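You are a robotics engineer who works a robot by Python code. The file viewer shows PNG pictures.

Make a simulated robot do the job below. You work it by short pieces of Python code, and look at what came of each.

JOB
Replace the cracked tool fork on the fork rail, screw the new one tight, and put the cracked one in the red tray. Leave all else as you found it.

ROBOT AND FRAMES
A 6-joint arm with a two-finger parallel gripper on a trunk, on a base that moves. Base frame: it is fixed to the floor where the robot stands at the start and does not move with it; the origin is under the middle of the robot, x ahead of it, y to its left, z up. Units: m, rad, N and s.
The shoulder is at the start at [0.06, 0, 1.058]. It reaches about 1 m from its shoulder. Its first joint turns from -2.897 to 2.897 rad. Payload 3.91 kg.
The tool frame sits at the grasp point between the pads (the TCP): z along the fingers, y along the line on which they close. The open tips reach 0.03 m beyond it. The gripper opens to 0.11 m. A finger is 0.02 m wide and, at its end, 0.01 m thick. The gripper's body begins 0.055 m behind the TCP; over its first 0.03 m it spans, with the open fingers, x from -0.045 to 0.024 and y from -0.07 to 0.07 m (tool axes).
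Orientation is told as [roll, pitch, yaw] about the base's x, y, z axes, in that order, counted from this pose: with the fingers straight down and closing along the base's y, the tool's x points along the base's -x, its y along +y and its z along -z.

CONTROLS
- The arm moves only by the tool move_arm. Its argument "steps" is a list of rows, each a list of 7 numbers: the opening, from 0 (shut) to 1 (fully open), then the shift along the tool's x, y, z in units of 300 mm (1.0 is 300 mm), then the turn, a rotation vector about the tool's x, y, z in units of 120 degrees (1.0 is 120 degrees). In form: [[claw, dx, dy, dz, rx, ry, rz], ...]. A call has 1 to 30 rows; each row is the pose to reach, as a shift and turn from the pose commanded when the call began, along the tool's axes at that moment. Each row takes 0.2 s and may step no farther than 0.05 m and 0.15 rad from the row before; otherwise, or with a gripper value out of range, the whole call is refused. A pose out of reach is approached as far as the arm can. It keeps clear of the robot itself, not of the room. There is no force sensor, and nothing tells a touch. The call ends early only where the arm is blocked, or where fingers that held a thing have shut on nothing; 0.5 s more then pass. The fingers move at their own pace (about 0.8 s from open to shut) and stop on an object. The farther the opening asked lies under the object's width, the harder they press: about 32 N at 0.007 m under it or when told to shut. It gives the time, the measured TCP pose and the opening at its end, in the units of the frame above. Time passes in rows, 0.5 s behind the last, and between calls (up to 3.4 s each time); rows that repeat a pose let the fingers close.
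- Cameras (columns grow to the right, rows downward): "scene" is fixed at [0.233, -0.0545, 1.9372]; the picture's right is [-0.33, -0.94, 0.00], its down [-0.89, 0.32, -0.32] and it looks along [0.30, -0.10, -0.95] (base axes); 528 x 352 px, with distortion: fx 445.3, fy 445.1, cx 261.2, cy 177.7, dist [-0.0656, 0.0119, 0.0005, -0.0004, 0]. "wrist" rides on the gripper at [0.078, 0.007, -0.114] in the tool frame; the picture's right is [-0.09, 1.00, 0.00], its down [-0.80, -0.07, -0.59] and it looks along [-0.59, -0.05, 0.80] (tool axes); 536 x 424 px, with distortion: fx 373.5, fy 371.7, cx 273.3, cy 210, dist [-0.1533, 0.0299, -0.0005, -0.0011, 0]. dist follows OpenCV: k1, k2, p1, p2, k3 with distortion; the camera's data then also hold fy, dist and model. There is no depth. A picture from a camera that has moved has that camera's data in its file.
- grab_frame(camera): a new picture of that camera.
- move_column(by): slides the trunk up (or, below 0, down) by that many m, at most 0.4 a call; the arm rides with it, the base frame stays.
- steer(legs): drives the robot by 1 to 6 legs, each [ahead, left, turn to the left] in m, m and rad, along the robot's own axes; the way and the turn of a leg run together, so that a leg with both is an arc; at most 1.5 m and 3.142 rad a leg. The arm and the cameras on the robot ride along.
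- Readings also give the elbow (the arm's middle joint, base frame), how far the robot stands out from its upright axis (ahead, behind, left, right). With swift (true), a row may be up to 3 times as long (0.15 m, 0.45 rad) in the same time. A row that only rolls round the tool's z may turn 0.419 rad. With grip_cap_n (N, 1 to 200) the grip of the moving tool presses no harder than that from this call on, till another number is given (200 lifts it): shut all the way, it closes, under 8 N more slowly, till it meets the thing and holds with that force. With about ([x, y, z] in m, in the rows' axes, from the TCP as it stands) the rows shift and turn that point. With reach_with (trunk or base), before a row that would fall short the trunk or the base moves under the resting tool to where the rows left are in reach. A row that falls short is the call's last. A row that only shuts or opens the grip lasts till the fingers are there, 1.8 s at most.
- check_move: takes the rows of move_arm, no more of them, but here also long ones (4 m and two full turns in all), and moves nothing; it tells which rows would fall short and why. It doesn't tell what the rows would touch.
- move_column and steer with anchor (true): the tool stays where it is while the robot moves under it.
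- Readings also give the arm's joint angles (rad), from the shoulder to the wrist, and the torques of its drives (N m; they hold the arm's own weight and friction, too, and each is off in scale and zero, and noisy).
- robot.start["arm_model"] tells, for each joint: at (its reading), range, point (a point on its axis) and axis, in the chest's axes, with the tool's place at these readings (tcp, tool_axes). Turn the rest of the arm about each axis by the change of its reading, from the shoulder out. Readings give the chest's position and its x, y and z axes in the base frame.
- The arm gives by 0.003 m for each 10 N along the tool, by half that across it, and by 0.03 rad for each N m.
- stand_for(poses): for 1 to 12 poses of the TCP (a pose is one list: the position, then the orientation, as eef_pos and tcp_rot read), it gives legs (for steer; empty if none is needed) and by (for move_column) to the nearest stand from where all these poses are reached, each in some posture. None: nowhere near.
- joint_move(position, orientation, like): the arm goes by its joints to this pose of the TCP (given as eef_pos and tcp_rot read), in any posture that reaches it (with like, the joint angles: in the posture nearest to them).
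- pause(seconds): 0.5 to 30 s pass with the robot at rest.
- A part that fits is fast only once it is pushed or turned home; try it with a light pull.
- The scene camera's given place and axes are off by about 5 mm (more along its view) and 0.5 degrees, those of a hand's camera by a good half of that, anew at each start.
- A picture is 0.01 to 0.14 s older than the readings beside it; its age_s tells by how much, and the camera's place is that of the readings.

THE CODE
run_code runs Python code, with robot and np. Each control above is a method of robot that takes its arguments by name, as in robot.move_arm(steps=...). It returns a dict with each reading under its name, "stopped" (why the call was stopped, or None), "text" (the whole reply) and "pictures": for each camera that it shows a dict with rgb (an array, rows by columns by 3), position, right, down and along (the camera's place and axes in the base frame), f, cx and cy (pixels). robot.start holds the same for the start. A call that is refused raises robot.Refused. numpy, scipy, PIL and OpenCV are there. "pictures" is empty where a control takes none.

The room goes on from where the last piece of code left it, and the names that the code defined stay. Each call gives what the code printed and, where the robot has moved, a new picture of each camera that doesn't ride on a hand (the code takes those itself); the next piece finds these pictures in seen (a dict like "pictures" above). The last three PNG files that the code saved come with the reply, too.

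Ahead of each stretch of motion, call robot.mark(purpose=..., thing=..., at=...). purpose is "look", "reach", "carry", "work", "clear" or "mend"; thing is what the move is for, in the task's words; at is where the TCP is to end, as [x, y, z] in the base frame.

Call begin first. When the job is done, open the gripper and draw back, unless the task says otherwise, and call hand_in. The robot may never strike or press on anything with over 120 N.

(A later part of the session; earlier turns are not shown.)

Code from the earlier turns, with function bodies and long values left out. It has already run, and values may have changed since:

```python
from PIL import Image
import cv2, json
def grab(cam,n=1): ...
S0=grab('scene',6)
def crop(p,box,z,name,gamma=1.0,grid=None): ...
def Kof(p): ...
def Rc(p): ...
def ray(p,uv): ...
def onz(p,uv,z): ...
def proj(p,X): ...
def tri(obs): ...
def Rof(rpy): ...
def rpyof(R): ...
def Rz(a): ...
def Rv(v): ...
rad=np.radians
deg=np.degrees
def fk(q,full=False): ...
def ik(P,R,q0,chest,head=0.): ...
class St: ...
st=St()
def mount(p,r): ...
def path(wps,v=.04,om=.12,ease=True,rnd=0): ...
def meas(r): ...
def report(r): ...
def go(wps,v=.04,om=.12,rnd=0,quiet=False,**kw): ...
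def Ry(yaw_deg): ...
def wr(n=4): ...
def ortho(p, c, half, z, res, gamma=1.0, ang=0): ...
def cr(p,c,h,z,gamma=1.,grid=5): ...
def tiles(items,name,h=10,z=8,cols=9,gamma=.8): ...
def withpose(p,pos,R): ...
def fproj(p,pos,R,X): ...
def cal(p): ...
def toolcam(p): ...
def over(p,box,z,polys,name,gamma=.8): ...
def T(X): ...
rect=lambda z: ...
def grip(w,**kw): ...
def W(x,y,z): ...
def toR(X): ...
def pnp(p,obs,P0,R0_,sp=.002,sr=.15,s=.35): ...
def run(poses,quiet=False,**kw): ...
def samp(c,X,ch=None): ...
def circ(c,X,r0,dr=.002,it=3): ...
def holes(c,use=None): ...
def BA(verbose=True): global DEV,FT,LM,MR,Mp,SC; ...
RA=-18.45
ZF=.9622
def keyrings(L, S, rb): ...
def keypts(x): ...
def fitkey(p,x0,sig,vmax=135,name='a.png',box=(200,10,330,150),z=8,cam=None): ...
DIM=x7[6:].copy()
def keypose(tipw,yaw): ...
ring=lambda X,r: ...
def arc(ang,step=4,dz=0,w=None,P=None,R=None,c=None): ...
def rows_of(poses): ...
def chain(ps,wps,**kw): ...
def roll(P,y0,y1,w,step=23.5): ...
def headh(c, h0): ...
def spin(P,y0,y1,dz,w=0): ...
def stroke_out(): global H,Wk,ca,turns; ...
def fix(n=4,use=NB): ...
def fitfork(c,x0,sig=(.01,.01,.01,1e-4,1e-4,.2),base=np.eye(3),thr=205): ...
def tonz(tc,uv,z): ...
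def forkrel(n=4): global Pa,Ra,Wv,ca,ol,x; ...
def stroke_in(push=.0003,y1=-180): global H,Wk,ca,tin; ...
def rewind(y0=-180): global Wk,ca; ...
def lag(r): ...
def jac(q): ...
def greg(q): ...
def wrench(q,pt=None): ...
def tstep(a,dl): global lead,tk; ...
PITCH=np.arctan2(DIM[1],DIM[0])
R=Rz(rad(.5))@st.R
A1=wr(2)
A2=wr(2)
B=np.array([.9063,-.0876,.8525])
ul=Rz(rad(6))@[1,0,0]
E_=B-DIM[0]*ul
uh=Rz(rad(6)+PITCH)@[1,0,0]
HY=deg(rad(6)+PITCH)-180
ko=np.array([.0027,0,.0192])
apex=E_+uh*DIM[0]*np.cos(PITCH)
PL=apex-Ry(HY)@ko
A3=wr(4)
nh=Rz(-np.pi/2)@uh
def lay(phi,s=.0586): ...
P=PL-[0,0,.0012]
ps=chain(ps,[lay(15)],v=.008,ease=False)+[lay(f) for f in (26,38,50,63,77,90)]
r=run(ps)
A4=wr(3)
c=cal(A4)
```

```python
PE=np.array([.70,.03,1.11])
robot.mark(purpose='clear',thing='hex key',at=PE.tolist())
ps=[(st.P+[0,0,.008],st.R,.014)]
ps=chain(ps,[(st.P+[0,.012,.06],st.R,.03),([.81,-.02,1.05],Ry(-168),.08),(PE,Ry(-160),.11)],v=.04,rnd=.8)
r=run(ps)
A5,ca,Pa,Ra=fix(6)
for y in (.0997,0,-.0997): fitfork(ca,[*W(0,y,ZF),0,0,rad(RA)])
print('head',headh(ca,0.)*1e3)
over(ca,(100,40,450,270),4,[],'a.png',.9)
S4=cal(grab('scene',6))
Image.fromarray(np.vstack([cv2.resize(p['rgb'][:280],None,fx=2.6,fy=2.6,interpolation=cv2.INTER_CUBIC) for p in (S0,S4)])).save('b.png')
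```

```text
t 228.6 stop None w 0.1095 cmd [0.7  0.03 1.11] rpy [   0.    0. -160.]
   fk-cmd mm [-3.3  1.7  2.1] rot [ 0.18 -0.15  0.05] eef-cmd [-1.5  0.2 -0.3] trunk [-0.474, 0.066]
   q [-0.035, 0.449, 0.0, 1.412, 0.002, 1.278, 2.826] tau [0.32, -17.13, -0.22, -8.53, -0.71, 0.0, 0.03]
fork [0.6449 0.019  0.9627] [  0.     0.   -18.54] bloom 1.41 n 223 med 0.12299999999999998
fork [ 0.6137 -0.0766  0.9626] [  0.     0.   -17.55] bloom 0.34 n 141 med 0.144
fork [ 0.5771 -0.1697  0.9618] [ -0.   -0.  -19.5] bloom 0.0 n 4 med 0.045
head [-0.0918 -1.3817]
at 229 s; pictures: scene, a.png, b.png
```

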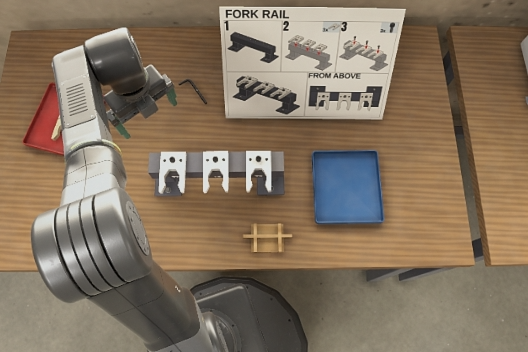

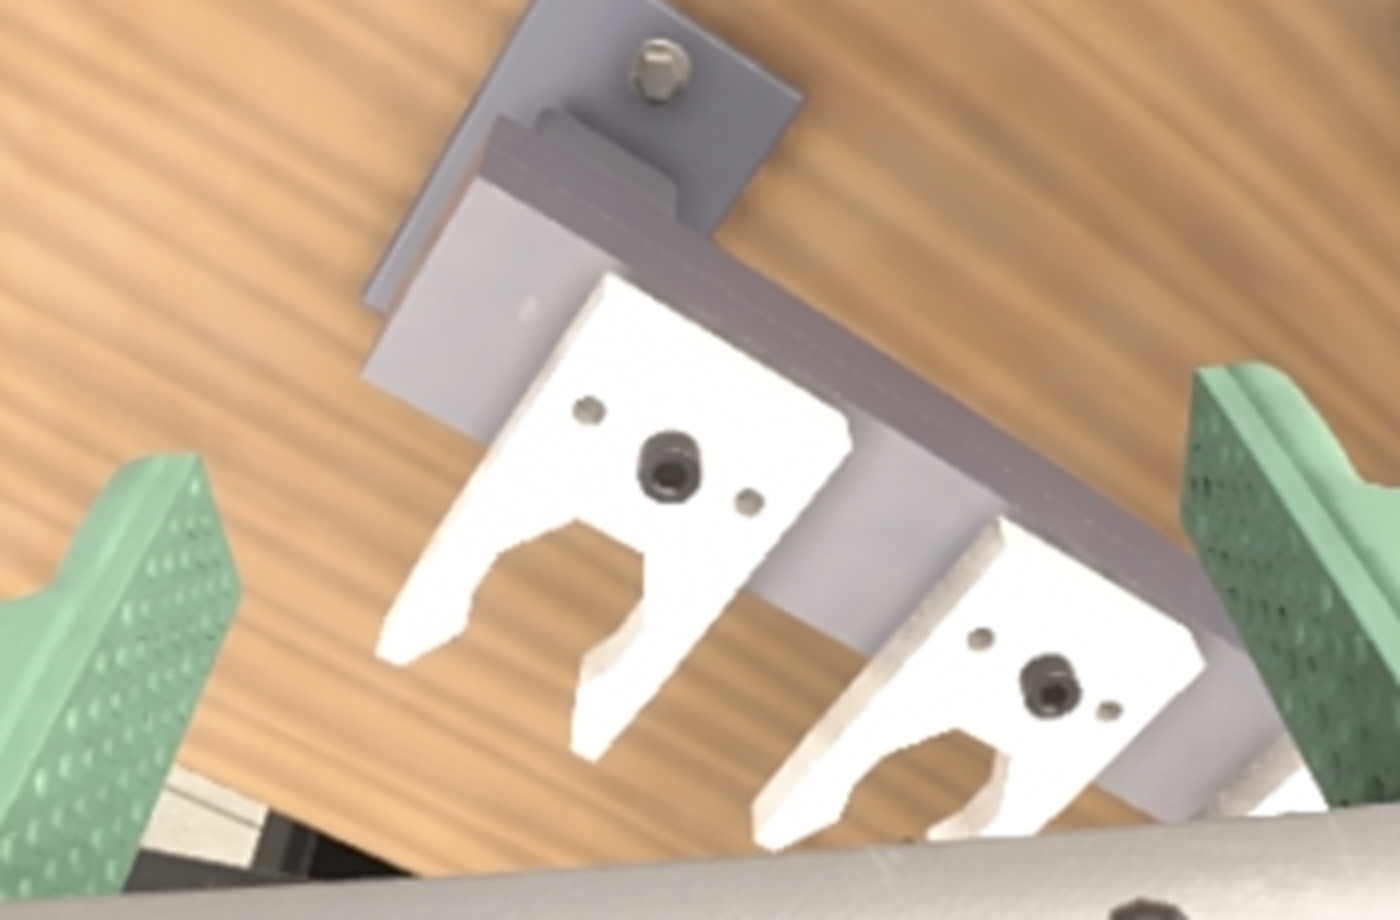

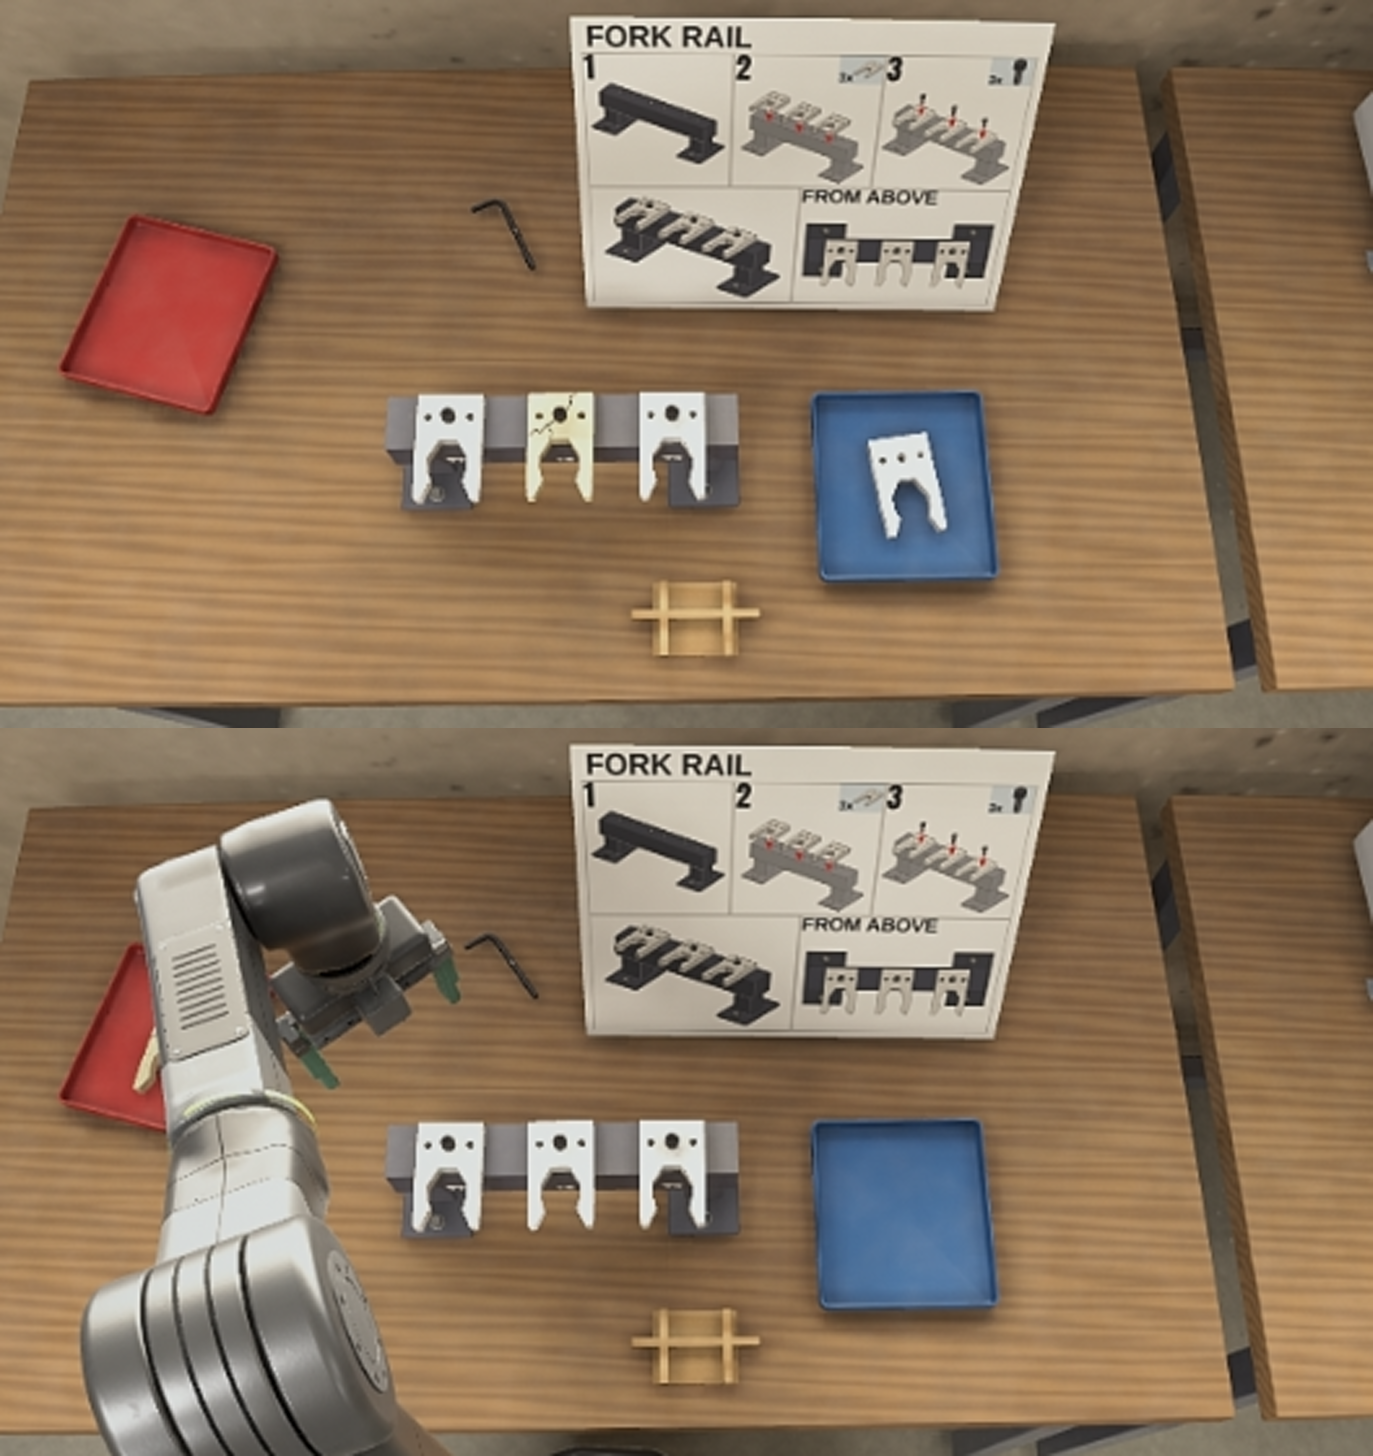

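Request:
hand_in()

```text
Handed in.
```

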